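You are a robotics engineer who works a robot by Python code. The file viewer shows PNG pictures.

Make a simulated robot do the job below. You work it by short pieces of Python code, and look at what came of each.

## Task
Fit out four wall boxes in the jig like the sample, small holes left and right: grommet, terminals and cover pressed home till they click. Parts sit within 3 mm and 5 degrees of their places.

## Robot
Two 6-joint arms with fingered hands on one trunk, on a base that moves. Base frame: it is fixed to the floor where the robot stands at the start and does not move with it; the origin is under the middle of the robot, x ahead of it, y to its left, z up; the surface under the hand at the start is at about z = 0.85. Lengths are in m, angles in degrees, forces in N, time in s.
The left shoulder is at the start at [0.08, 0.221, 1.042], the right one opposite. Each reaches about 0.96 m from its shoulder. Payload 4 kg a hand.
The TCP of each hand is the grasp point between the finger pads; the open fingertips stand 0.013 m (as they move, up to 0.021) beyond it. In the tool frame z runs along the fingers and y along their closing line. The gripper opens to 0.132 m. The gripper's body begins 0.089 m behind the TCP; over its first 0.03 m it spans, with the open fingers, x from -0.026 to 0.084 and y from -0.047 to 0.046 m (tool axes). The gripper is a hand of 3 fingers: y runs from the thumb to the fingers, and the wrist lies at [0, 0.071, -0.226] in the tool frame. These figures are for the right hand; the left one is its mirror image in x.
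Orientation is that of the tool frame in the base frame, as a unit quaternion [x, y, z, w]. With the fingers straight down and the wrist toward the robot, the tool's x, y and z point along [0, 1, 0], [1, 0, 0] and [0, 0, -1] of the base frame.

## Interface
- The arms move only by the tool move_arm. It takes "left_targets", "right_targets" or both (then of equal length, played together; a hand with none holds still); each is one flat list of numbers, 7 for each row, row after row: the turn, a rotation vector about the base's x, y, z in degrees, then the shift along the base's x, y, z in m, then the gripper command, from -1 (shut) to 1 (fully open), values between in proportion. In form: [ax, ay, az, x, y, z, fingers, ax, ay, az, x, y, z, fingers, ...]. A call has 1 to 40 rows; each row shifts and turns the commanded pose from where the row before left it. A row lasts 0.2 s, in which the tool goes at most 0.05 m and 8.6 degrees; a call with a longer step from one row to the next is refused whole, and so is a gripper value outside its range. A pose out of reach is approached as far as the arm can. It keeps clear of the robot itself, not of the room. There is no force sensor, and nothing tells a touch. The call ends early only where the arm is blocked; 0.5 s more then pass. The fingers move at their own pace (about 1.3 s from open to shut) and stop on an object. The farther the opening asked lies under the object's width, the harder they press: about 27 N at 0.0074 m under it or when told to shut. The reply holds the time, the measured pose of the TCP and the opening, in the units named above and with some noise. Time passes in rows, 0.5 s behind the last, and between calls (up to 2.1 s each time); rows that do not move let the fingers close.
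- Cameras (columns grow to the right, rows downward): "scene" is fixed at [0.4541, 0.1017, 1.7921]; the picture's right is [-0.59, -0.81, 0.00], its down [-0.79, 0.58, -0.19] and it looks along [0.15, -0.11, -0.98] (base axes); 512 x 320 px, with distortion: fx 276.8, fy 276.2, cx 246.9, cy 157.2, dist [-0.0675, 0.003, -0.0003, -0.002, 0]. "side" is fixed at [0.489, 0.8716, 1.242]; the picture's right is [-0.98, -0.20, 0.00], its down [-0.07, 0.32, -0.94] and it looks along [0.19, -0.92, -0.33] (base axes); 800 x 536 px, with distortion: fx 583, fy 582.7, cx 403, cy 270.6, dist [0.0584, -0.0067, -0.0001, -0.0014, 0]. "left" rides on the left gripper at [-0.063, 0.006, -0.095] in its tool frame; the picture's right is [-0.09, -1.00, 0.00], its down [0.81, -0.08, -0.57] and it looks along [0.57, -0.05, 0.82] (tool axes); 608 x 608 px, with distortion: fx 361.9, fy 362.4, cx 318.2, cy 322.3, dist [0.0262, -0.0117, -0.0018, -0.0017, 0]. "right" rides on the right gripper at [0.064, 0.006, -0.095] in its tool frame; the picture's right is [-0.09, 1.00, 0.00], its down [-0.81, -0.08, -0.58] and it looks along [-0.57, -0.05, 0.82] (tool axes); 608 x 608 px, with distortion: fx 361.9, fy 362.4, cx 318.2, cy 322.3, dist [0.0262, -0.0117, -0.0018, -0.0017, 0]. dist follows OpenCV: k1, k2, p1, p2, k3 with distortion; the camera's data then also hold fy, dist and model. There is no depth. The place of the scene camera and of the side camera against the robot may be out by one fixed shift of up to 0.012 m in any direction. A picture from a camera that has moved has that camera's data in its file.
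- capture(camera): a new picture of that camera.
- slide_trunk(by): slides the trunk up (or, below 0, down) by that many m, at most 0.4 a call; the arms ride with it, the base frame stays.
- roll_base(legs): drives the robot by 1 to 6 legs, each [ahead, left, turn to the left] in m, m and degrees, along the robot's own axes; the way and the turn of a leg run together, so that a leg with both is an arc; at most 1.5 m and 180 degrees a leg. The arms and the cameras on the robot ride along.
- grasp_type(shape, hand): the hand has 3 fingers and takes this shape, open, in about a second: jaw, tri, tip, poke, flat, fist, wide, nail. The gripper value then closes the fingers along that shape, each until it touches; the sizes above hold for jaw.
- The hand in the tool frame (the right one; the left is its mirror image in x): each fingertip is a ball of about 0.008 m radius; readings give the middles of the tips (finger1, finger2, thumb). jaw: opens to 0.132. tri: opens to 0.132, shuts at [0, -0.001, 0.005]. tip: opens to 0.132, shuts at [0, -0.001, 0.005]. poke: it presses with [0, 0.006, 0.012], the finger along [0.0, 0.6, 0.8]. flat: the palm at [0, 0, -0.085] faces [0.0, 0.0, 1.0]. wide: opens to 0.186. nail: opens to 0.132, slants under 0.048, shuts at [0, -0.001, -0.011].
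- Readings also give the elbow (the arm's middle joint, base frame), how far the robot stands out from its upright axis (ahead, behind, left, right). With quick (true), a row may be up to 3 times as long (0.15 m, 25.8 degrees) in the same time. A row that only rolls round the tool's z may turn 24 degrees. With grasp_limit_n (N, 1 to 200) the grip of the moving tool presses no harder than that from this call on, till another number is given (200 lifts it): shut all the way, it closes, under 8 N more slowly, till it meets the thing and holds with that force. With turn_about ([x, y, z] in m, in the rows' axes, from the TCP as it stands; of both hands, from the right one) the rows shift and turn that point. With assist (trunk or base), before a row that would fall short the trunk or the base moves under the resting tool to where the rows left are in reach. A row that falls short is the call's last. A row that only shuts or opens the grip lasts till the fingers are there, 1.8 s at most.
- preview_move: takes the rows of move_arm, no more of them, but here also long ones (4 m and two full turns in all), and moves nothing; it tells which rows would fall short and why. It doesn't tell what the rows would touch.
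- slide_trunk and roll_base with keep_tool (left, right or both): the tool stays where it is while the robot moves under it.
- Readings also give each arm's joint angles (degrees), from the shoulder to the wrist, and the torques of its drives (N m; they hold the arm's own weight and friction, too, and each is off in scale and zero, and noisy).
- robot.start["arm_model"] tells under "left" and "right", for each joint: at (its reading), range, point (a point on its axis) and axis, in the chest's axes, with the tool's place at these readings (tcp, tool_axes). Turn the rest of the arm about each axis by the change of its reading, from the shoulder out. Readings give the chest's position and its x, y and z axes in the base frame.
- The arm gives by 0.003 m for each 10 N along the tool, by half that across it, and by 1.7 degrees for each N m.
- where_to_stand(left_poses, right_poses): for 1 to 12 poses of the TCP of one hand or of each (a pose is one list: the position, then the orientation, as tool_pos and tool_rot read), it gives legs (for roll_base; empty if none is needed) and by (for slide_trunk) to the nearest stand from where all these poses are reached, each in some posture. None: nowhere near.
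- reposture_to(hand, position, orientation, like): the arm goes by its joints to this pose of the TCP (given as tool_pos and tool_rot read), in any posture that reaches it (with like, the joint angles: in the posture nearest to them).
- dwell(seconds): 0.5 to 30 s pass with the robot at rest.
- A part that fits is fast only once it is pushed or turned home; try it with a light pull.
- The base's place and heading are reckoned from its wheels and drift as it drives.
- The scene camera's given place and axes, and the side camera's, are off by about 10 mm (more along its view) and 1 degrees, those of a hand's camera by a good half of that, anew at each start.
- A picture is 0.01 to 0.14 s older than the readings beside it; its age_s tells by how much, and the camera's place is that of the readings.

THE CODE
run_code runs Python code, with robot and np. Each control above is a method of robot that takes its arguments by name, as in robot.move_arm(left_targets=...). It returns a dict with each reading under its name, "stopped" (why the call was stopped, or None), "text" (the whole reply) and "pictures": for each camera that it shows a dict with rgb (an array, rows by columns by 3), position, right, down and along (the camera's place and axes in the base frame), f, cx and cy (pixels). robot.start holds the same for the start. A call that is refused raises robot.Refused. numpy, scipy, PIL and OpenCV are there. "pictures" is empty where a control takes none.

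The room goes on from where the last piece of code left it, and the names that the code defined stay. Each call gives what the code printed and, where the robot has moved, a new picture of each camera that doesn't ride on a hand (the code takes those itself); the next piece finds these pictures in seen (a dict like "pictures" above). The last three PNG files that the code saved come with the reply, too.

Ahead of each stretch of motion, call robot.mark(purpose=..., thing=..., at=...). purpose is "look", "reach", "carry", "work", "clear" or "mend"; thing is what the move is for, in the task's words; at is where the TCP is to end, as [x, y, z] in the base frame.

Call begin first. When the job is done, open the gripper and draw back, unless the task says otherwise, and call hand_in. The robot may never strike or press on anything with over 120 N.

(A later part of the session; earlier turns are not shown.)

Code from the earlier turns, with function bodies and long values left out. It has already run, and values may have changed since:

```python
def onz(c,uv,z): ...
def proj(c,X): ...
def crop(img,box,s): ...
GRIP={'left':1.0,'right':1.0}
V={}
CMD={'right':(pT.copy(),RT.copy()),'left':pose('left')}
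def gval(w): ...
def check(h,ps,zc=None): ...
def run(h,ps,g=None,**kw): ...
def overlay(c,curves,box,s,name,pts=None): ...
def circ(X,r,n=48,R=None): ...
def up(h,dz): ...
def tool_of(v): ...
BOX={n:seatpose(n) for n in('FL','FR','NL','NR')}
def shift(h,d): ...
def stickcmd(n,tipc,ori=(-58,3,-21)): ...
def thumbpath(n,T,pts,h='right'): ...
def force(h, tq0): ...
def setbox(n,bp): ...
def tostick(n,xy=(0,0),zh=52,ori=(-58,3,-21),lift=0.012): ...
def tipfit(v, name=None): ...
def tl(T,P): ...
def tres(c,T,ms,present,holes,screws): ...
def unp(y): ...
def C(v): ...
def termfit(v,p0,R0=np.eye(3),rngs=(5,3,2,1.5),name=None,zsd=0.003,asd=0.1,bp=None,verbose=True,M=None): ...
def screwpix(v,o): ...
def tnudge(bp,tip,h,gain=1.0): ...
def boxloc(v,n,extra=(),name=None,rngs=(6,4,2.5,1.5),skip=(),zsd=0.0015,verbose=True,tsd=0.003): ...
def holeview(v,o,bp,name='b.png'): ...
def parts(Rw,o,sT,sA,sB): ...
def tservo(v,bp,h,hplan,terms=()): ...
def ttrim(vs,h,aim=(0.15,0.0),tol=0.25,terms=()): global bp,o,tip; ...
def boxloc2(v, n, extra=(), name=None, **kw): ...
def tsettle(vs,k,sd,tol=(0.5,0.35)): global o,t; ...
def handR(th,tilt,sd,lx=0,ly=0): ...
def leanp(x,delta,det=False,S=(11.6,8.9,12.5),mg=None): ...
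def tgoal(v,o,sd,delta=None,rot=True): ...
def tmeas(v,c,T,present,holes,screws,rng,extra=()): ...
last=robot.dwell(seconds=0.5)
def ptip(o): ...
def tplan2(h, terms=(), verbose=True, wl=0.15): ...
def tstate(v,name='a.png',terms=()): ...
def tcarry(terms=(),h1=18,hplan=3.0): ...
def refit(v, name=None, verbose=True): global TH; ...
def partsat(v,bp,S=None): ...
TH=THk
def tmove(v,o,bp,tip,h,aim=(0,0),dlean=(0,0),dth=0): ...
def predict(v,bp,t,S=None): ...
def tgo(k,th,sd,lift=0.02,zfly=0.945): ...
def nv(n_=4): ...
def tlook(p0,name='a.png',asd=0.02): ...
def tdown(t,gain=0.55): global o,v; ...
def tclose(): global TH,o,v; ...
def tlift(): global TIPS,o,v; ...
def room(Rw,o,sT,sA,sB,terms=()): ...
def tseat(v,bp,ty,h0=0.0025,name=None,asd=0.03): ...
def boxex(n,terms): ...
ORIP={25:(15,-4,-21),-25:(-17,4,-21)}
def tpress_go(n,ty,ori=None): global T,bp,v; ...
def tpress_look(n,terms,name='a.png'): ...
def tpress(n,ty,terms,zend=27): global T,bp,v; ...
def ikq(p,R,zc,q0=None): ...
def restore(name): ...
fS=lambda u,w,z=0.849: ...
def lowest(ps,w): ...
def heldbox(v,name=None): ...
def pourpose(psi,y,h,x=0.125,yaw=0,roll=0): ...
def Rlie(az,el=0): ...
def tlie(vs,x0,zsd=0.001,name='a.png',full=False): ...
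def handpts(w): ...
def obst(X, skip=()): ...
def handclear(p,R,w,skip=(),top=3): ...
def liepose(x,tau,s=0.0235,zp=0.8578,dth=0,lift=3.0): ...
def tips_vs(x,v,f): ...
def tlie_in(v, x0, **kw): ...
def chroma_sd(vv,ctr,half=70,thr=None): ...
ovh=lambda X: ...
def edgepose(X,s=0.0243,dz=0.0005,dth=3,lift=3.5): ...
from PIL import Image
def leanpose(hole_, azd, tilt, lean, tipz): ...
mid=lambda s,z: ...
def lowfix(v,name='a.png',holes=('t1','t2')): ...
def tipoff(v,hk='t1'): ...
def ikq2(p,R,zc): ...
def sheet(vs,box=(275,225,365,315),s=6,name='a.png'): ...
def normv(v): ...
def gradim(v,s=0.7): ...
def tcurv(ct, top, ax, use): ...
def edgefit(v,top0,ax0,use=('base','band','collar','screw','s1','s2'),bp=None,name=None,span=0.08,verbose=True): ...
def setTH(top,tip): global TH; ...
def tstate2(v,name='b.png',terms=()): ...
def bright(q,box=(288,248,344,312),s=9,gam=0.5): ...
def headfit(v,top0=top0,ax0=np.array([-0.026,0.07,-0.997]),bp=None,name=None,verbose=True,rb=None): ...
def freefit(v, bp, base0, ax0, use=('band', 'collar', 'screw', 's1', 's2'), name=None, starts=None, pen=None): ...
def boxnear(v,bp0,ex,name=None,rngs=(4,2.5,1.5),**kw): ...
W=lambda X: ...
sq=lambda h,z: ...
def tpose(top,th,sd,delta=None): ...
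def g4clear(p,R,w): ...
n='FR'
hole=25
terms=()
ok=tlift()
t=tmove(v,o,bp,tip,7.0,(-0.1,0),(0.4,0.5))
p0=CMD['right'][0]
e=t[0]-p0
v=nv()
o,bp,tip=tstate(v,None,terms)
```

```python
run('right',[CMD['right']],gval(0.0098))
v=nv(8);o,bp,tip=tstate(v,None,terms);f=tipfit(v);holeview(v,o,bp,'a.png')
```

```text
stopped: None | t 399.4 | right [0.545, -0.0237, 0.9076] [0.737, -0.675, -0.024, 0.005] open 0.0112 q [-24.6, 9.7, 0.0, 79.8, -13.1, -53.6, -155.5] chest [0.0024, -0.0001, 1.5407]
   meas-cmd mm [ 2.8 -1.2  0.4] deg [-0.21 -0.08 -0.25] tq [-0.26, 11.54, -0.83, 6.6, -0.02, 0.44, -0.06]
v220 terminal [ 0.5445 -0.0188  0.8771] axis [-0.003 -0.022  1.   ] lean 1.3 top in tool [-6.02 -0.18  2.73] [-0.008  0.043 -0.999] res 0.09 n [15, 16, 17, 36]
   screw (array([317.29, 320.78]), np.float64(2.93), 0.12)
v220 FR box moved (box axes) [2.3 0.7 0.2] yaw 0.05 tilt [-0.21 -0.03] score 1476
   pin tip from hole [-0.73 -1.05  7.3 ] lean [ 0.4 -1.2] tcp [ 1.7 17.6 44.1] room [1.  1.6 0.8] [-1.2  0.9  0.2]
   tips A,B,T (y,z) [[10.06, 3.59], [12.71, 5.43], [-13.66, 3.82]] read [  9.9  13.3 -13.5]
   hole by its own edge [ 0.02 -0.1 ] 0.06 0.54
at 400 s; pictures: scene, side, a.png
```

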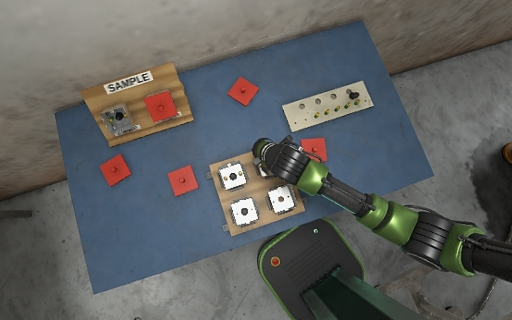

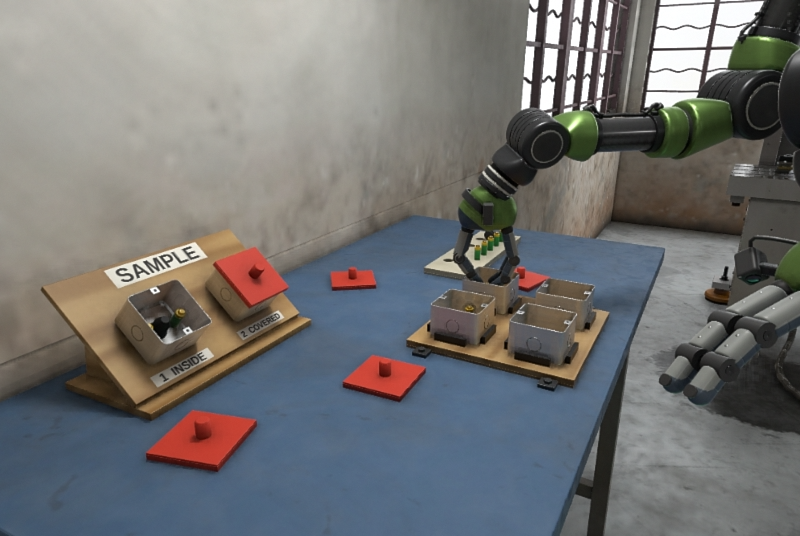

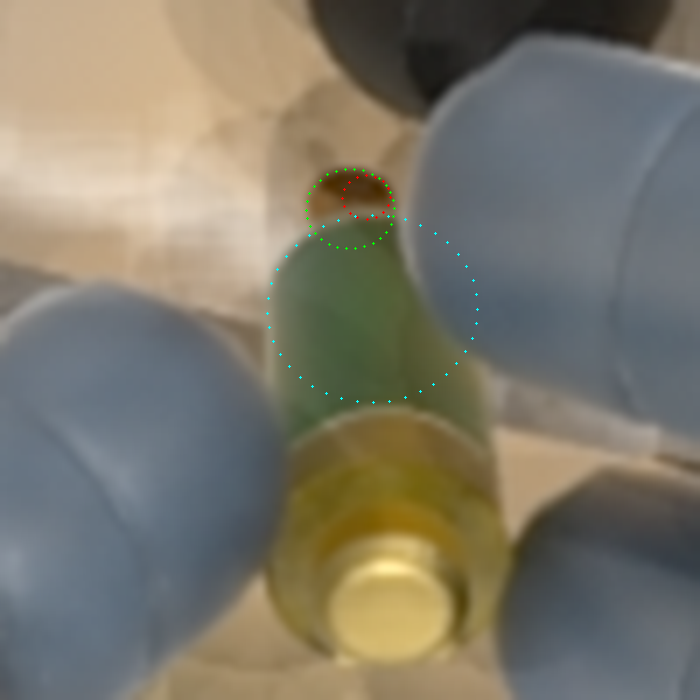

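```python
t=tmove(v,o,bp,tip,7.1,(-0.15,-0.15),(-1.0,-0.5));print((t[0]-CMD['right'][0])*1000,predict(v,bp,t,(13.66,10.06,12.7)))
run('right',[t])
v=nv(8);o,bp,tip=tstate(v,None,terms);f=tipfit(v);holeview(v,o,bp,'a.png')
```

```text
[ 0.129   0.5746 -0.2168] [[3.7, 1.8, 12.7, 15.6], [11.5, 25.1, 3.7, 1.8], [3.1, 3.8, 7.4, 18.0]]
stopped: None | t 400.4 | right [0.5453, -0.0233, 0.9079] [0.737, -0.676, -0.018, -0.003] open 0.0102 q [-24.8, 9.1, 0.0, 80.4, -13.7, -52.6, -155.0] chest [0.0022, -0.0002, 1.5407]
   meas-cmd mm [ 3.  -1.4  0.9] deg [-0.19 -0.1  -0.36] tq [-0.22, 11.92, -1.46, 6.24, -0.1, 0.46, -0.02]
v221 terminal [ 0.5448 -0.0187  0.8777] axis [-0.071  0.     0.997] lean 4.1 top in tool [-6.33  0.07  2.79] [-0.039  0.09  -0.995] res 0.12 n [17, 12, 16, 32]
   screw (array([318.58, 321.58]), np.float64(2.95), 0.12)
v221 FR box moved (box axes) [0.58 0.4  0.43] yaw 0.02 tilt [-0.11 -0.14] score 1341
   pin tip from hole [ 1.67 -0.58  7.6 ] lean [-3.8 -1. ] tcp [ 2.  18.  44.4] room [0.9 1.6 0.6] [-0.7  0.6 -0. ]
   tips A,B,T (y,z) [[10.08, 3.64], [12.65, 5.52], [-12.91, 3.92]] read [  9.9  11.5 -13.5]
   hole by its own edge [ 0.16 -0.19] 0.04 0.46
at 400 s; pictures: scene, side, a.png
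```

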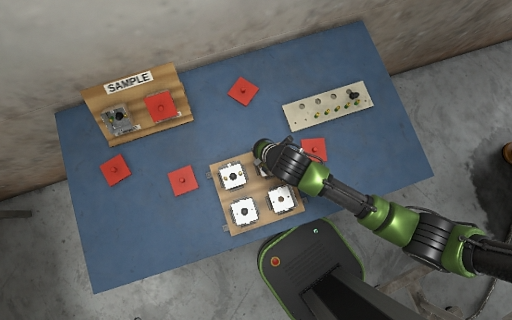

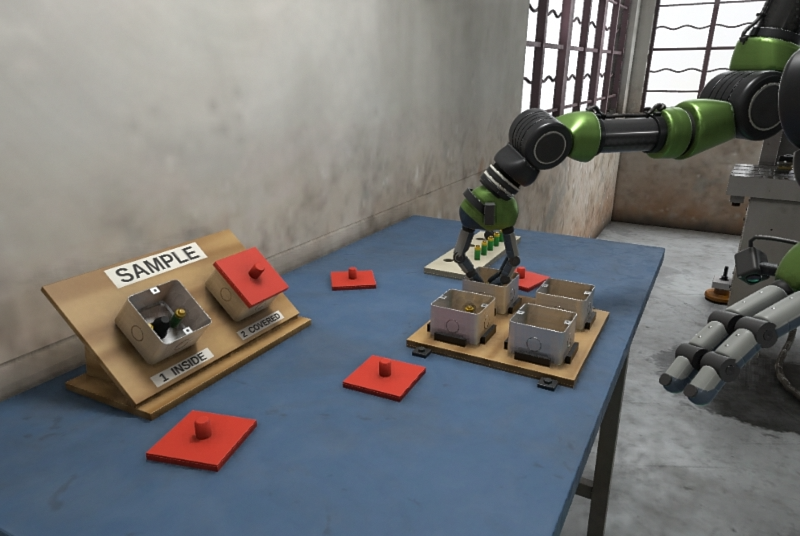

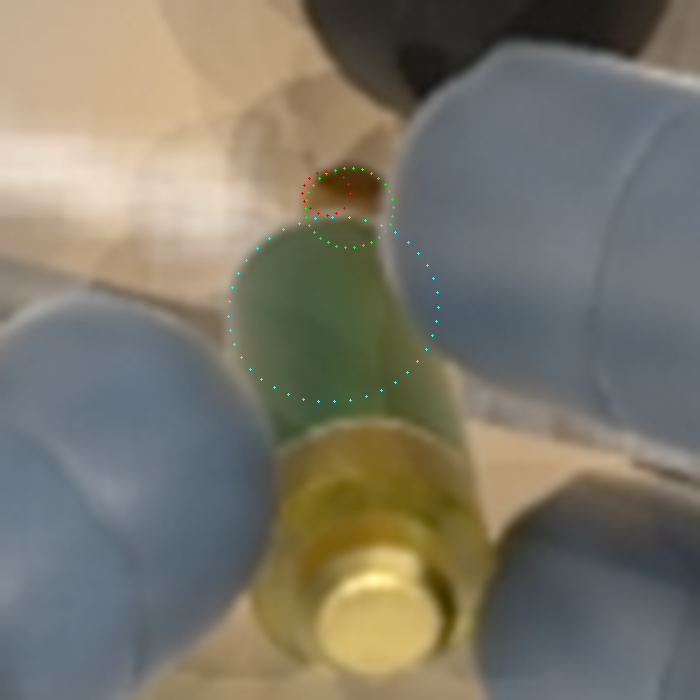

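```python
t=tmove(v,o,bp,tip,7.2,(0.8,-0.25),(0.8,-0.4));print((t[0]-CMD['right'][0])*1000,predict(v,bp,t,(13.66,10.06,12.7)))
run('right',[t])
v=nv(8);o,bp,tip=tstate(v,None,terms);f=tipfit(v);holeview(v,o,bp,'a.png')
def tipif(v,bp,top,ax):
    ax=np.r_[ax,-np.sqrt(1-np.dot(ax,ax))];tp,tR=tool_of(v);print('   if',top,'-> tip',(bp[1].T@(tp+tR@(np.array(top)/1000-ax*0.033)-bp[0])*1000-[0,hole,1.25]).round(2),'lean',np.degrees((bp[1].T@tR@ax)[:2]).round(1))
tipif(v,bp,(-6.02,-0.18,2.75),(-0.008,0.043));tipif(v,bp,(-6.33,0.07,2.79),(-0.039,0.09))
```

```text
[-0.3317  0.1884 -0.4563] [[3.5, 1.9, 12.5, 15.4], [11.6, 25.2, 3.8, 1.8], [3.5, 3.9, 7.5, 18.1]]
stopped: None | t 401.5 | right [0.545, -0.023, 0.907] [0.738, -0.674, -0.027, -0.004] open 0.01 q [-24.3, 9.2, 0.0, 80.1, -12.4, -52.7, -155.7] chest [0.0024, -0.0001, 1.5407]
   meas-cmd mm [ 3.  -1.3  0.4] deg [-0.02 -0.07 -0.12] tq [-0.22, 11.19, -1.36, 6.79, -0.07, 0.37, 0.03]
v222 terminal [ 0.544  -0.0178  0.8773] axis [-0.01  -0.025  1.   ] lean 1.6 top in tool [-6.29 -0.21  2.75] [-0.019  0.042 -0.999] res 0.09 n [15, 17, 15, 36]
   screw (array([317.32, 321.5 ]), np.float64(2.96), 0.12)
v222 FR box moved (box axes) [1.41 0.46 0.85] yaw 0.30 tilt [-0.17  0.01] score 1491
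   pin tip from hole [-0.46  0.01  6.86] lean [ 0.  -1.5] tcp [ 1.8 18.2 43.6] room [0.6 0.8 0.4] [-1.4  0.2 -0.2]
   tips A,B,T (y,z) [[10.06, 3.57], [12.13, 5.15], [-12.85, 4.15]] read [  9.9  11.5 -13.5]
   hole by its own edge [ 0.08 -0.15] 0.06 0.54
   if (-6.02, -0.18, 2.75) -> tip [-0.49  0.09  6.86] lean [ 0.2 -2.1]
   if (-6.33, 0.07, 2.79) -> tip [ 0.99 -0.09  6.87] lean [-2.9 -1.4]
at 402 s; pictures: scene, side, a.png
```

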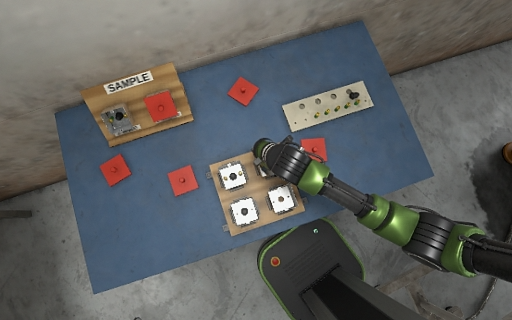

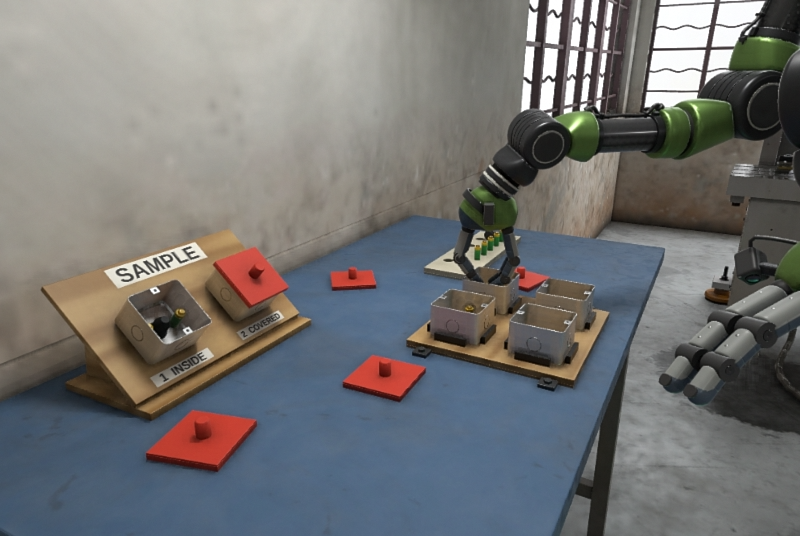

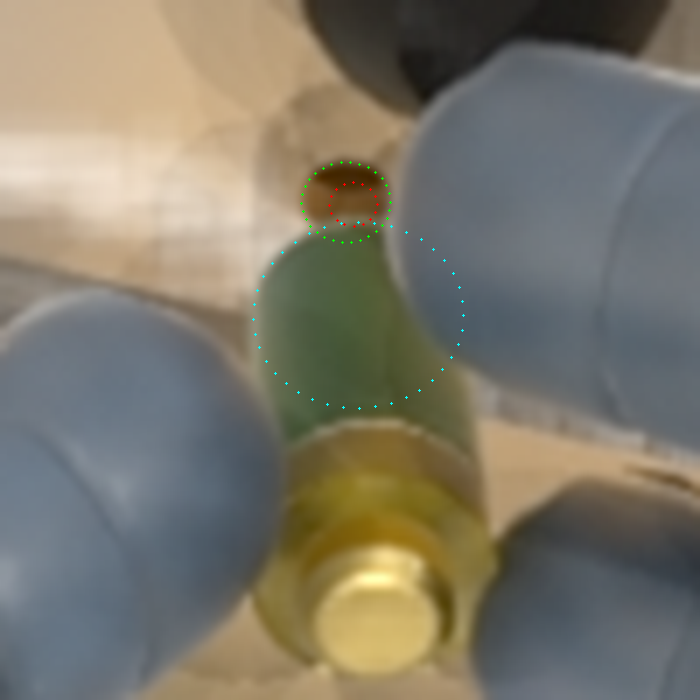

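```python
run('right',[CMD['right']],gval(0.0131))
v=nv(8);bp=boxloc2(v,n,boxex(n,[25]));tseat(v,bp,25,0.003,'a.png')
```

```text
stopped: None | t 402.0 | right [0.5434, -0.024, 0.9085] [0.738, -0.674, -0.026, -0.004] open 0.0119 q [-24.4, 9.3, 0.0, 80.2, -12.5, -52.8, -155.6] chest [0.0024, -0.0001, 1.5407]
   meas-cmd mm [ 1.4 -2.3  1.9] deg [-0.1  -0.15 -0.12] tq [0.27, 11.79, -1.64, 6.51, -0.05, 0.34, -0.03]
v223 FR box moved (box axes) [1.14 0.34 0.84] yaw 0.52 tilt [-0.06 -0.06] score 1333
v223 terminal at y 25 base height 6.23 lean [-0.7  0.2] off [-0.35 -0.  ] res 0.07 n 41
at 402 s; pictures: scene, side, a.png
```

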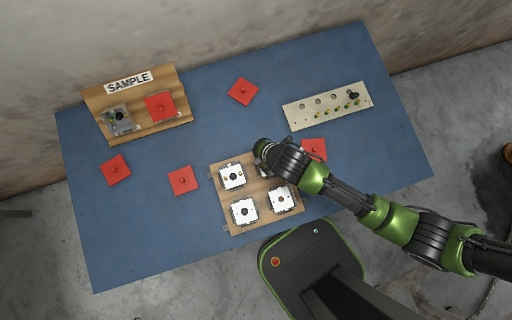

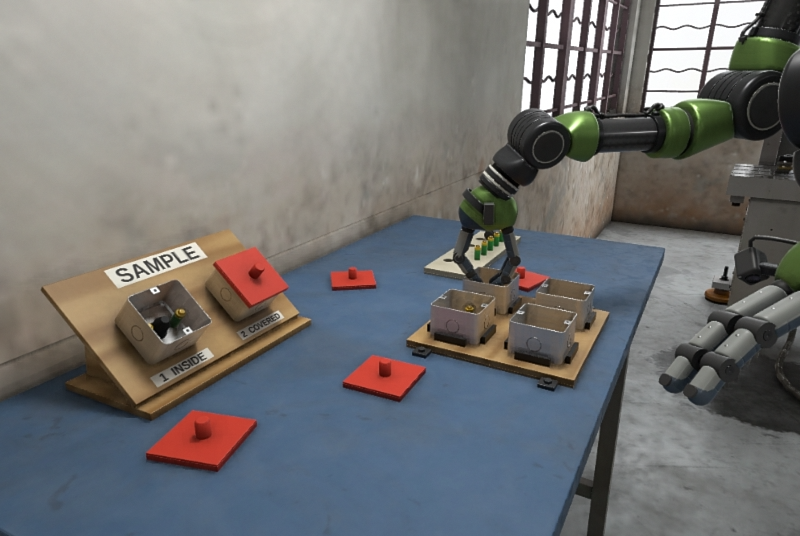

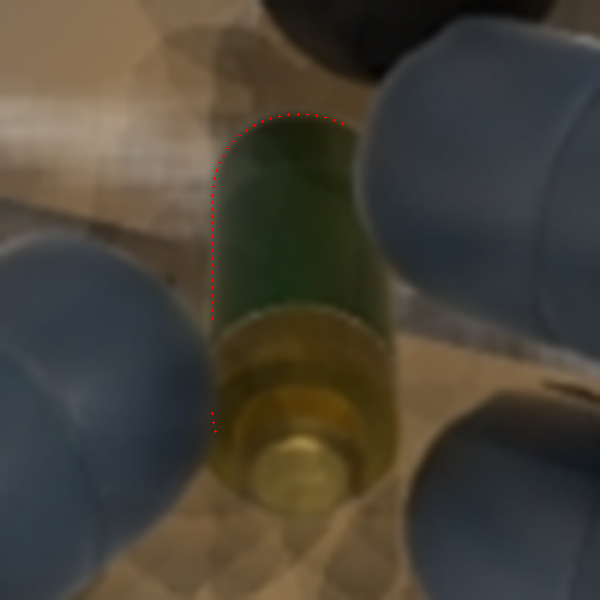

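```python
for zb in (3,5,7,8.5):
    S0=bp[1].T@(onz(C(v),proj(C(v),bp[0]+bp[1]@[-0.00035,0.025,0.00623])[0],bp[0][2]+zb/1000).ravel()-bp[0])*1000
    B_,A_=freefit(v,bp,S0,(0,0.13,1),use=('base','band','collar','screw','s1','s2'),name='a.png' if zb==7 else None,pen=lambda b,a:(b[2]-zb)**2*20)
    print('     wall gap %.2f'%(36.5-(B_+27*A_)[1]-6.1*A_[2]),'axis at z=0',(B_-B_[2]/A_[2]*A_).round(2))
crop(255*(np.clip(C(v)['rgb']/150,0,1))**0.6,(260,230,380,350),8).save('b.png')
```

```text
v223 top [-1.19 29.22 29.89] axis [-0.004  0.111  0.994] lean 6.4 base [-1.08 26.22  3.05] tip [-1.05 25.45 -3.8 ] score 245.9
     wall gap 1.21 axis at z=0 [-1.07 25.87  0.  ]
v223 top [-0.74 27.95 31.89] axis [0.002 0.098 0.995] lean 5.6 base [-0.79 25.31  5.02] tip [-0.81 24.64 -1.85] score 241.7
     wall gap 2.48 axis at z=0 [-0.8  24.82  0.  ]
v223 top [-0.29 26.71 33.88] axis [0.007 0.084 0.996] lean 4.9 base [-0.49 24.43  6.97] tip [-0.54 23.84  0.1 ] score 240.1
     wall gap 3.72 axis at z=0 [-0.54 23.83  0.  ]
v223 top [-0.04 25.8  35.38] axis [0.011 0.077 0.997] lean 4.5 base [-0.35 23.71  8.46] tip [-0.43 23.18  1.58] score 237.8
     wall gap 4.62 axis at z=0 [-0.44 23.06  0.  ]
at 402 s; pictures: a.png, b.png
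```

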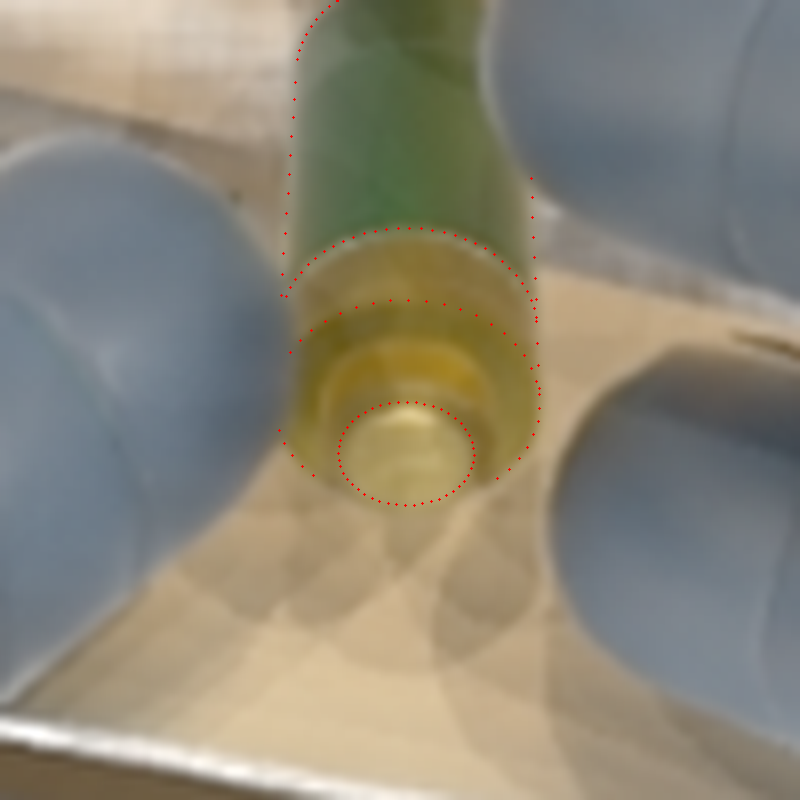

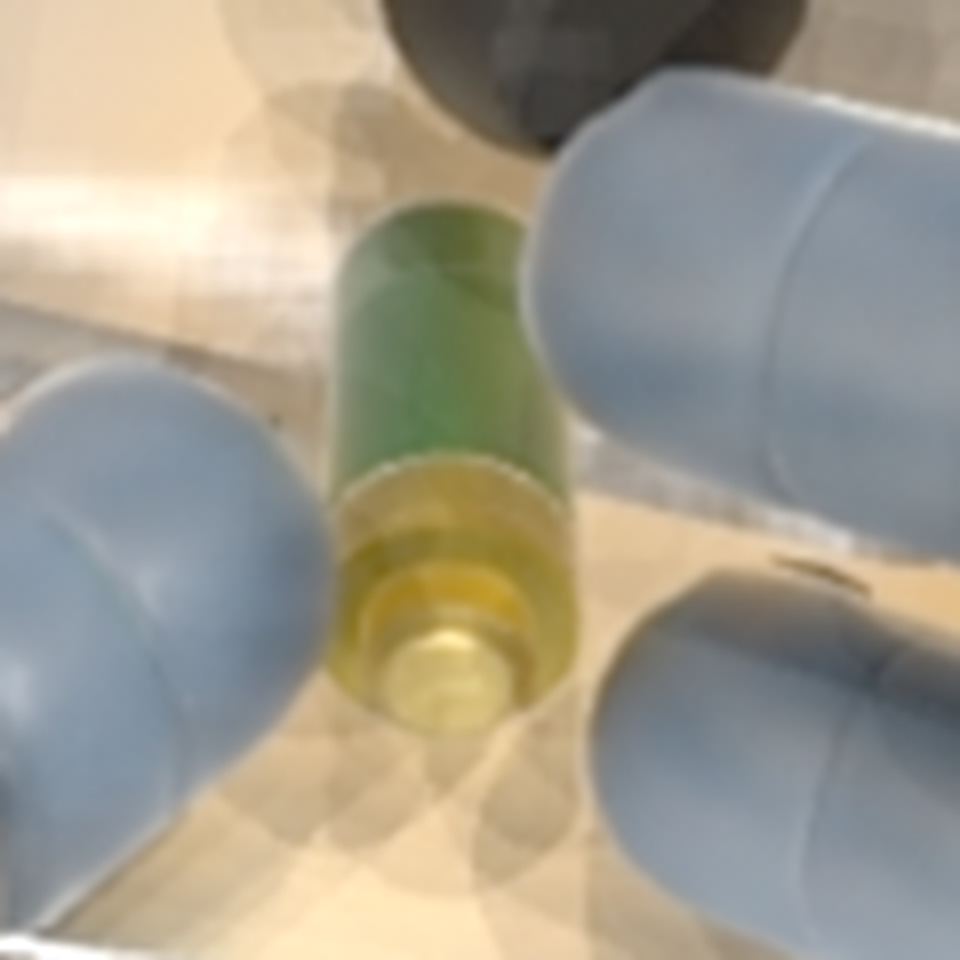

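```python
setbox(n,(BOX[n][0],bp[1]))
def stick_go(n,tgt,ori,zs=(55,50),purpose='reach',zmin=26):
    ps0=[up('right',z) for z in (0.002,0.005)];c0=CMD['right'];CMD['right']=ps0[-1]
    try: ps,gs,cl=tostick(n,tgt,61,ori,lift=0.012)
    finally: CMD['right']=c0
    ps=ps0+ps+[stickcmd(n,(*tgt,z),ori) for z in zs];gs=[GRIP['right']]*2+gs+[1]*len(zs)
    print(len(ps),cl.min(1).round(1));assert cl[1:].min()>2.5
    assert check('right',ps+[stickcmd(n,(*tgt,zmin),ori)])<1e-3
    robot.mark(purpose=purpose,thing='terminal',at=list(map(float,ps[-1][0])))
    run('right',ps,gs,grasp_limit_n=200)
stick_go(n,(0,24.5),ORIP[25])
v,bp,T=tpress_look(n,(25,),'b.png')
for zb in (3,4.7,6.3): B_,A_=freefit(v,bp,(-0.5,25.4,zb),(0,0.08,1),use=('base','band','collar','screw','s1','s2'),name='a.png' if zb==4.7 else None,pen=lambda b,a:(b[2]-zb)**2*20)
```

```text
13 [ 3.8  4.3  9.4 11.9 13.8 15.  15.6 12.7  9. ]
ik err 0.0000 min [ -25.    9.   80.  -12.  -80. -156.] max [ -25.   10.   89.   -5.  -53. -153.]
stopped: None | t 405.3 | right [0.478, -0.0192, 0.9448] [-0.693, 0.697, 0.153, -0.103] open 0.1313 q [-24.2, 10.4, 0.0, 86.2, -4.7, -77.5, -153.9] chest [0.0025, -0.0001, 1.5407]
   meas-cmd mm [ 3.3 -2.2  0.8] deg [-0.08 -0.09  0.17] tq [0.43, 11.59, -1.34, 6.59, -0.04, 0.28, 0.05]
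v224 FR box moved (box axes) [ 0.16 -0.24 -0.2 ] yaw -0.04 tilt [0.   0.17] score 1292
   thumb ball in box [ 2.55 23.34 51.14]
v224 top [-0.41 27.66 29.96] axis [-0.029  0.014  0.999] lean 1.9 base [ 0.38 27.28  2.98] tip [ 0.58 27.19 -3.92] score 196.3
v224 top [-0.02 30.13 31.39] axis [-0.006  0.147  0.989] lean 8.4 base [ 0.15 26.17  4.68] tip [ 0.19 25.15 -2.14] score 201.7
v224 top [-0.15 29.23 33.01] axis [-0.006  0.138  0.99 ] lean 8.0 base [ 0.03 25.49  6.27] tip [ 0.07 24.54 -0.56] score 200.1
at 405 s; pictures: scene, side, b.png, a.png
```

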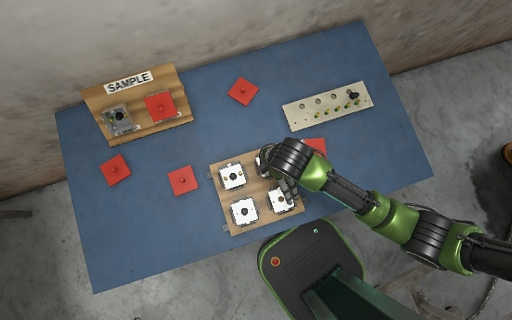

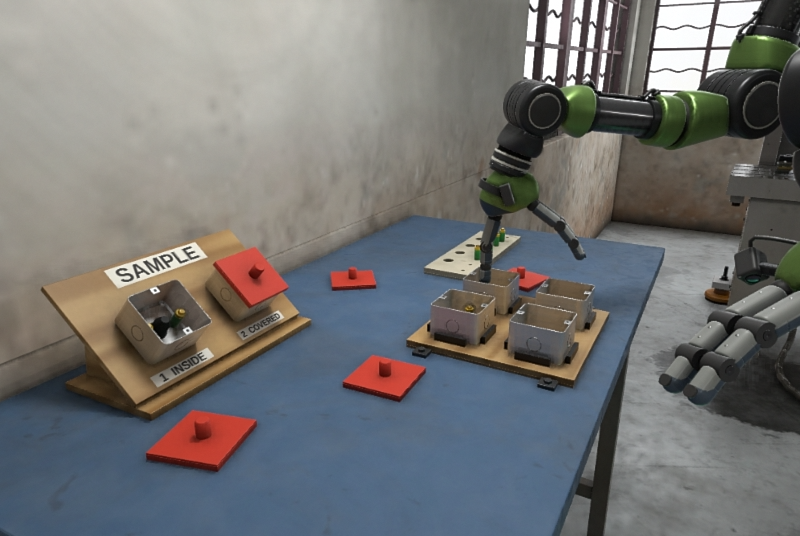

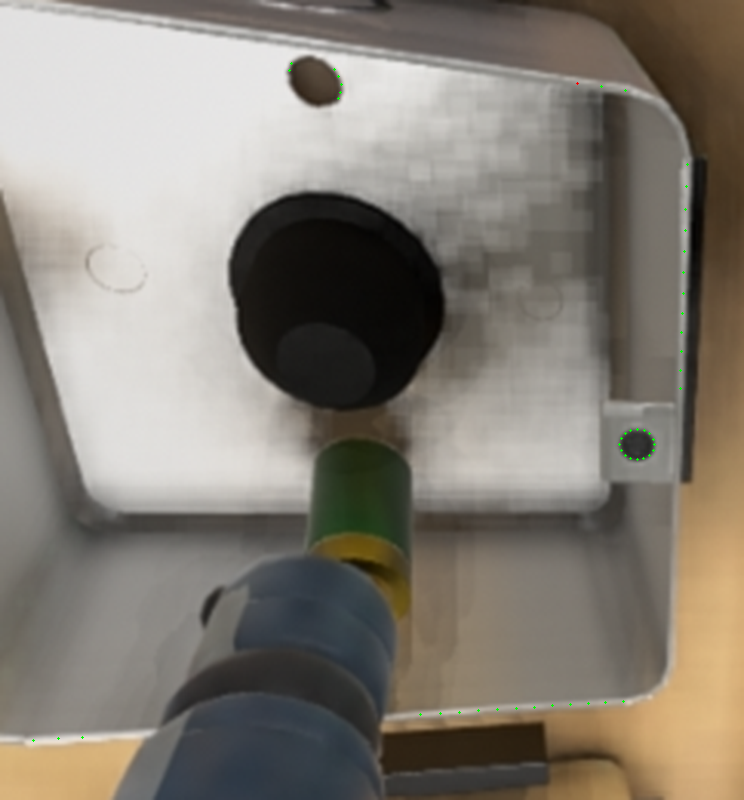

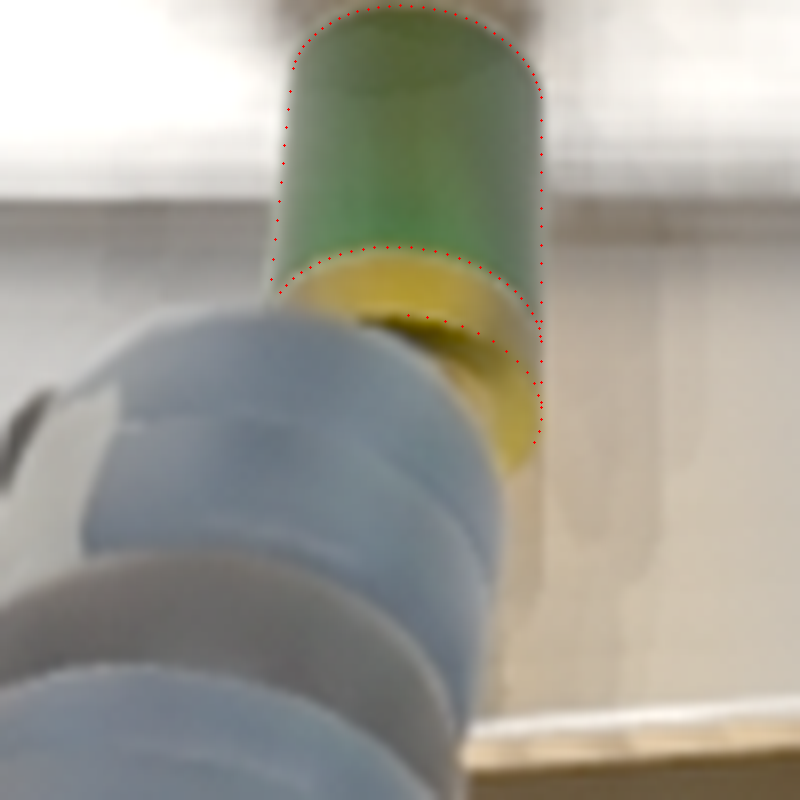

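```python
tq0=np.array(last['right_joint torques'])
ps=thumbpath(n,T,[(0.6,25.6,48),(0,26.4,45),(-0.2,26.4,42.8),(-0.2,25.3,42),(-0.3,23.6,41.8),(-0.3,22.6,41.5)])
robot.mark(purpose='work',thing='terminal',at=list(map(float,ps[-1][0])))
run('right',ps);print('force',force('right',tq0))
bp0=bp;v,bp,T=tpress_look(n,(25,),'b.png');tseat(v,bp,25,0.003,'a.png')
```

```text
stopped: None | t 407.1 | right [0.475, -0.0184, 0.937] [-0.694, 0.698, 0.148, -0.099] open 0.1295 q [-24.6, 9.8, 0.0, 85.7, -5.3, -76.0, -153.2] chest [0.0015, 0.0014, 1.5412]
   meas-cmd mm [ 3.2 -1.5  2.7] deg [-0.16 -0.84  0.16] tq [0.95, 9.43, -0.97, 4.96, 0.05, -0.18, -0.03]
force [0.9049 1.2999 3.2876]
v225 FR box moved (box axes) [ 0.33  1.31 -0.26] yaw -0.09 tilt [-0.01  0.02] score 1259
   thumb ball in box [ 0.43 22.86 44.48]
v225 terminal at y 25 base height 5.28 lean [-0.4  5. ] off [ 0.05 -0.  ] res 0.11 n 74
at 407 s; pictures: scene, side, b.png, a.png
```

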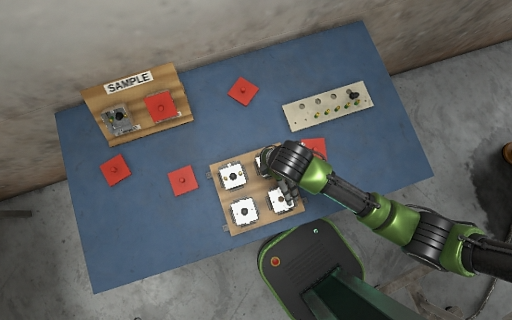

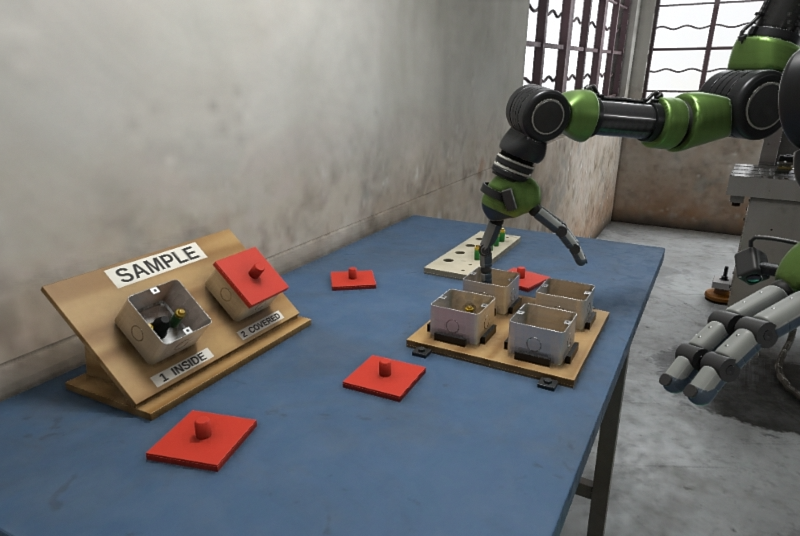

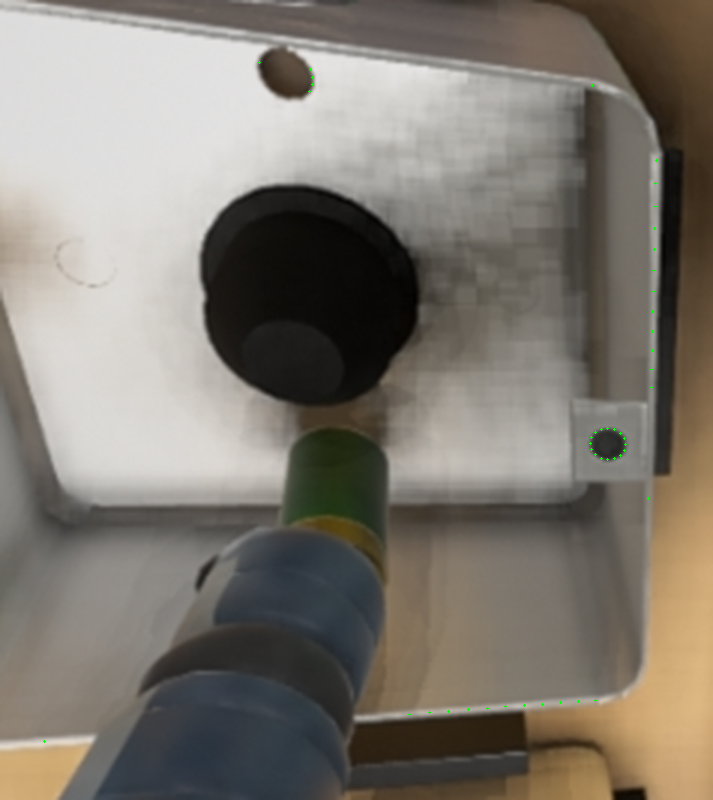

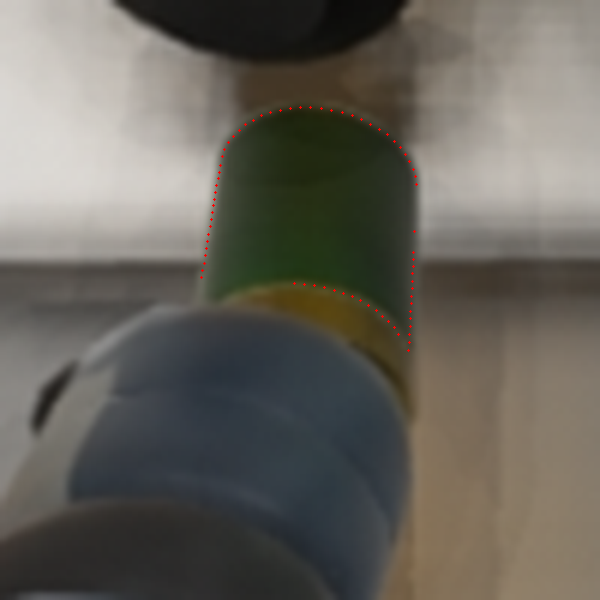

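```python
ps=[shift('right',BOX[n][1]@np.array(d_)/1000) for d_ in ((0,-1.4,0),(0,-2.8,-0.3))]
run('right',ps);print('force',force('right',tq0))
v,bp,T=tpress_look(n,(25,),None);tseat(v,bp,25,0.004,'a.png')
```

```text
stopped: None | t 408.0 | right [0.4756, -0.021, 0.9378] [-0.694, 0.698, 0.146, -0.098] open 0.1316 q [-24.4, 9.5, 0.0, 86.2, -5.3, -75.9, -153.4] chest [0.0011, 0.0014, 1.5412]
   meas-cmd mm [ 4.6 -1.4  3.8] deg [-0.24 -1.08  0.16] tq [0.15, 8.48, -0.7, 3.36, 0.1, -0.1, -0.09]
force [ 0.1065 -0.749   8.1453]
v226 FR box moved (box axes) [-0.25 -0.39 -0.31] yaw -0.09 tilt [-0.01  0.06] score 1130
   thumb ball in box [ 0.63 20.76 44.95]
v226 terminal at y 25 base height 5.29 lean [0.  1.6] off [0.02 0.01] res 0.09 n 75
at 408 s; pictures: scene, side, a.png
```

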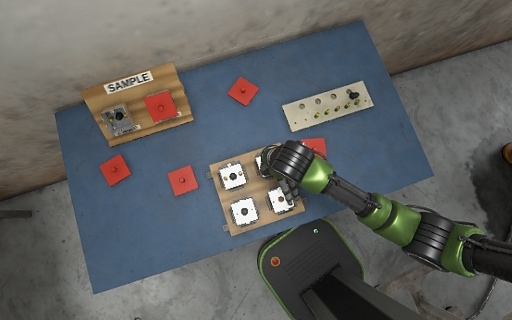

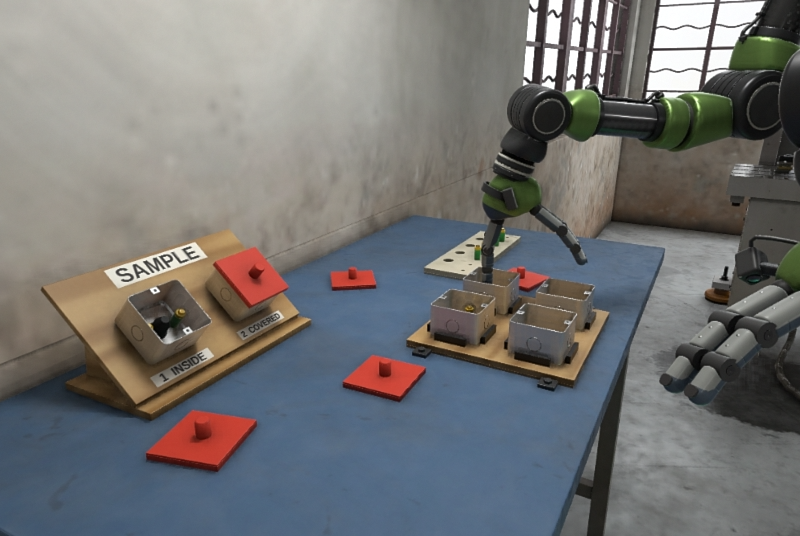

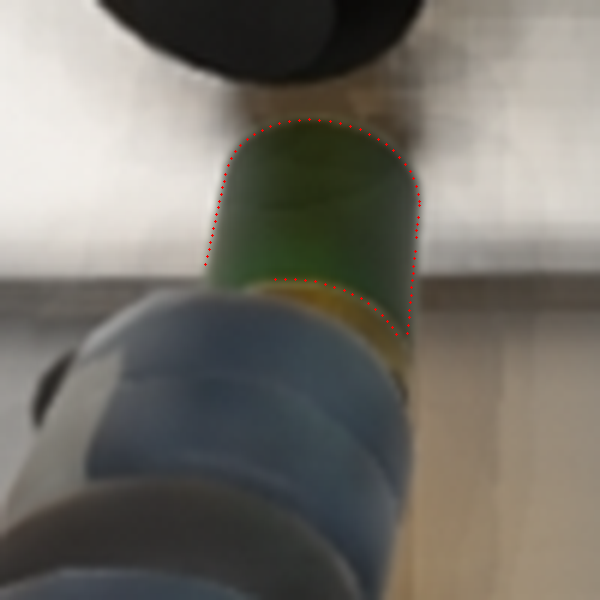

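```python
for i in range(155,162):
    q='v%d'%i;p,R=V[q]['tool'];print(q,p.round(4),V[q]['read']['clock'],V[q]['read']['right_joint torques'],(p-V[q]['cmd'][0])*1000)
    try:
        b_=boxloc2(q,'FL',boxex('FL',[25]));tp,tR=tool_of(q);print('   thumb',(b_[1].T@(tp+tR@np.array([0,-0.0749,0.004])-b_[0])*1000).round(2),V[q]['read']['right_fingertips'][2]);tseat(q,b_,25,0.003)
    except Exception as e_: print(e_)
print(V[v]['read']['right_fingertips'][2],V['v224']['read']['right_fingertips'][2],V['v210']['read']['right_fingertips'][2])
Image.fromarray(np.hstack([np.array(crop(255*(np.clip(V[q]['rgb']/220,0,1))**0.7,(40,260,180,440),3.5)) for q in ('v157','v158',v)])).save('a.png')
```

```text
v155 [0.5785 0.0953 0.9074] 270.6 [-0.85, 14.94, -0.89, 6.18, 0.05, 0.33, -0.07] [ 1.2052 -2.0985 -0.297 ]
v155 FL box moved (box axes) [-0.69 -0.21 -0.39] yaw 0.15 tilt [-0.07 -0.17] score 1116
   thumb [69.83 46.83 37.25] [0.0006, -0.0148, 0.0042]
v155 terminal at y 25 base height 3.08 lean [-0.3 -0.9] off [0.05 0.02] res 0.10 n 67
v156 [0.5098 0.1    0.942 ] 273.2 [0.06, 15.65, -1.26, 6.6, -0.1, 0.27, 0.1] [ 0.6156 -2.8416  0.0172]
v156 FL box moved (box axes) [-0.82 -0.75 -0.24] yaw -0.02 tilt [-0.05  0.36] score 1111
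   thumb [-1.05 22.69 48.65] [0.0003, -0.0762, 0.0036]
v156 terminal at y 25 base height 4.02 lean [-0.  -1.2] off [-0.31  0.02] res 0.13 n 80
v157 [0.5131 0.1031 0.9281] 274.8 [-1.16, 7.38, -1.19, 0.8, 0.43, 0.19, 0.1] [ 2.4819 -0.8943  7.7721]
v157 FL box moved (box axes) [ 1.32 -1.22 -0.35] yaw 0.04 tilt [-0.02  0.24] score 1098
   thumb [ 4.16 25.81 38.01] [0.0, -0.0727, 0.0048]
v157 terminal at y 25 base height 2.63 lean [ 1.1 -0.7] off [0.01 0.01] res 0.10 n 84
v158 [0.511  0.1015 0.9427] 276.0 [0.17, 16.47, -1.06, 6.65, 0.08, 0.24, -0.04] [ 0.3819 -2.4943  0.7172]
v158 FL box moved (box axes) [-0.67 -0.92 -0.82] yaw -0.08 tilt [-0.02  0.25] score 1097
   thumb [ 0.33 24.29 49.69] [-0.0008, -0.0753, 0.0041]
v158 terminal at y 25 base height 2.92 lean [-0.4 -1.4] off [0.04 0.01] res 0.15 n 71
v159 [0.5744 0.0812 0.9097] 283.1 [0.16, 20.9, -1.23, 6.07, -0.54, 0.03, -0.11] [ 1.9866 -1.7332  0.1614]
v159 FL box moved (box axes) [-0.36 -0.56 -0.18] yaw -0.00 tilt [-0.17  0.2 ] score 1679
   thumb [76.29 -0.18 42.94] [-0.0001, -0.0596, 0.0037]
v159 terminal at y 25 base height 1.82 lean [ 0.  -0.1] off [ 0.01 -0.  ] res 0.05 n 65
v160 [0.573  0.083  0.8977] 285.7 [-1.38, 21.11, -1.51, 6.24, -0.28, -0.4, -0.16] [ 1.4145 -1.192   0.1685]
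v160 FL box moved (box axes) [-0.68 -0.06  1.17] yaw 0.01 tilt [-0.45  0.16] score 1695
   thumb [75.38  1.06 29.93] [0.0002, -0.044, 0.0039]
v160 terminal at y 25 base height 1.35 lean [ 0.2 -0.1] off [ 0.02 -0.01] res 0.06 n 65
v161 [0.573  0.0823 0.958 ] 287.3 [0.2, 22.42, -1.31, 6.71, -0.95, -0.14, -0.18] [ 1.4145 -1.892   0.4685]
v161 FL box moved (box axes) [-4.6  -2.   -0.04] yaw -2.27 tilt [-0.01  0.01] score 376
   thumb [79.67  6.47 90.58] [0.0002, -0.044, 0.0039]
v161 terminal at y 25 base height 6.06 lean [ 0.9 -0.2] off [ 0. -0.] res 0.16 n 10
[0.0001, -0.0753, 0.0039] [-0.0005, -0.0744, 0.0045] [0.0001, -0.075, 0.0052]
at 408 s; pictures: a.png
```

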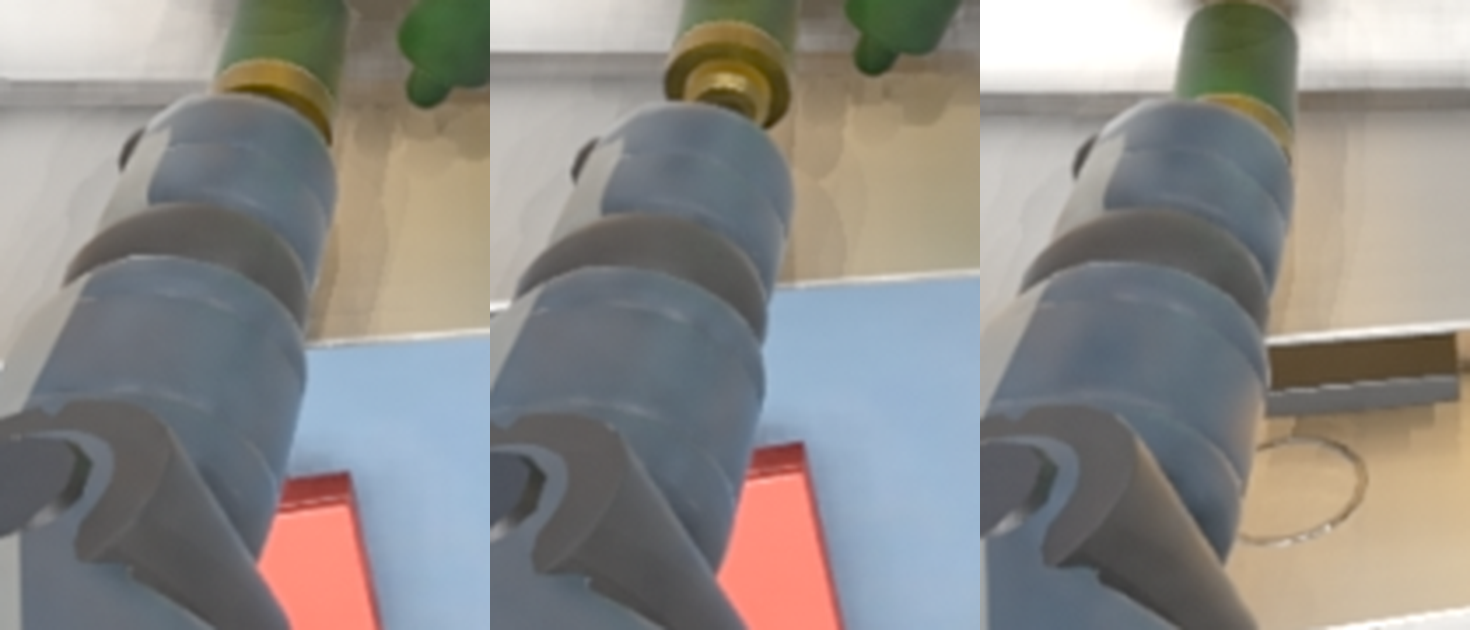

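```python
ps=[shift('right',BOX[n][1]@np.array((-0.6*i,-0.3*i,-2.0*i))/1000) for i in (1,2,3)]
run('right',ps);print('force',force('right',tq0))
v,bp,T=tpress_look(n,(25,),None);tseat(v,bp,25,0.004,'a.png')
```

```text
stopped: None | t 408.9 | right [0.4733, -0.0221, 0.9323] [-0.692, 0.7, 0.146, -0.097] open 0.1316 q [-24.4, 9.1, 0.0, 85.8, -5.6, -75.0, -153.0] chest [0.0011, 0.001, 1.5412]
   meas-cmd mm [ 4.3 -2.1  4.3] deg [-0.22 -1.14 -0.17] tq [-0.92, 6.88, -1.33, 3.56, 0.55, -0.14, 0.05]
force [ 3.2409 -1.7831  7.4893]
v227 FR box moved (box axes) [ 0.21 -0.4   1.09] yaw -0.39 tilt [0.04 0.06] score 833
   thumb ball in box [-0.01 19.35 40.37]
v227 terminal at y 25 base height 8.21 lean [-1.3  0.6] off [-0.47  0.01] res 0.12 n 47
at 409 s; pictures: scene, side, a.png
```

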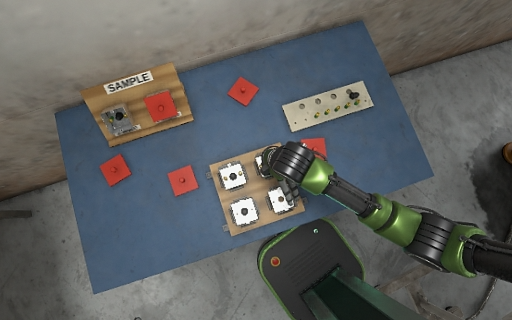

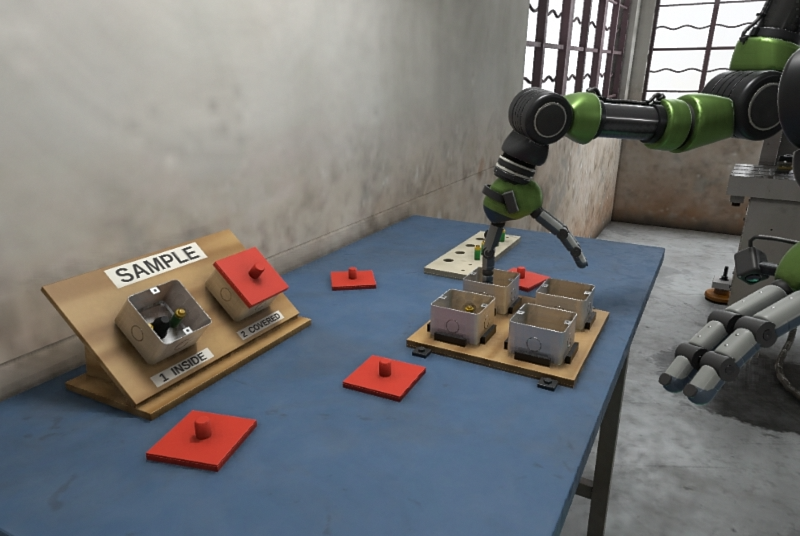

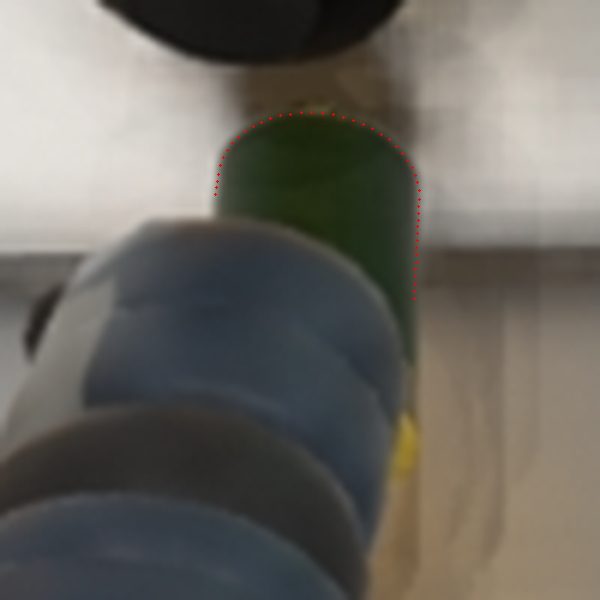

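```python
v=nv(12);bp=boxnear(v,bp0,boxex(n,(25,)),'b.png');tp,tR=tool_of(v);print((bp[1].T@(tp+tR@np.array([0,-0.0749,0.004])-bp[0])*1000))
for zb in (4,5.5,7,8.3): B_,A_=freefit(v,bp,(-0.5,25.8-(zb-5.5)*0.55,zb),(0,0.15,1),use=('base','band','collar','s1','s2'),name='c.png' if zb==7 else None,pen=lambda b,a:(b[2]-zb)**2*20)
c=C(v);cg=dict(c);cg['rgb']=255*(np.clip(c['rgb']/130,0,1))**0.6;hp=bp[0]+bp[1]@[0,0.025,0];m=proj(c,hp)[0].astype(int)
overlay(cg,[(proj(c,circ(hp,0.00278,30)),'red')],np.r_[m-[40,25],m+[40,75]],10,'a.png')
```

```text
v228 FR box shift [ 0.   -0.15  1.29] yaw -0.32 tilt [-0.06  0.05] {'hR': (2, 0.04), 'lN': (16, 0.08), 'rim': (27, 0.23)}
[ 0.0019 19.3338 40.3655]
v228 top [ 0.27 33.51 30.09] axis [0.014 0.258 0.966] lean 15.0 base [-0.11 26.56  4.  ] tip [-0.21 24.78 -2.67] score 93.7
v228 top [-0.18 31.48 31.94] axis [0.003 0.204 0.979] lean 11.8 base [-0.27 25.98  5.51] tip [-0.29 24.58 -1.25] score 98.1
v228 top [ 0.24 31.02 33.34] axis [0.029 0.217 0.976] lean 12.7 base [-0.54 25.16  7.  ] tip [-0.73 23.66  0.26] score 96.2
v228 top [ 0.13 29.36 34.87] axis [0.03  0.174 0.984] lean 10.2 base [-0.67 24.67  8.29] tip [-0.87 23.47  1.5 ] score 93.4
at 409 s; pictures: b.png, c.png, a.png
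```

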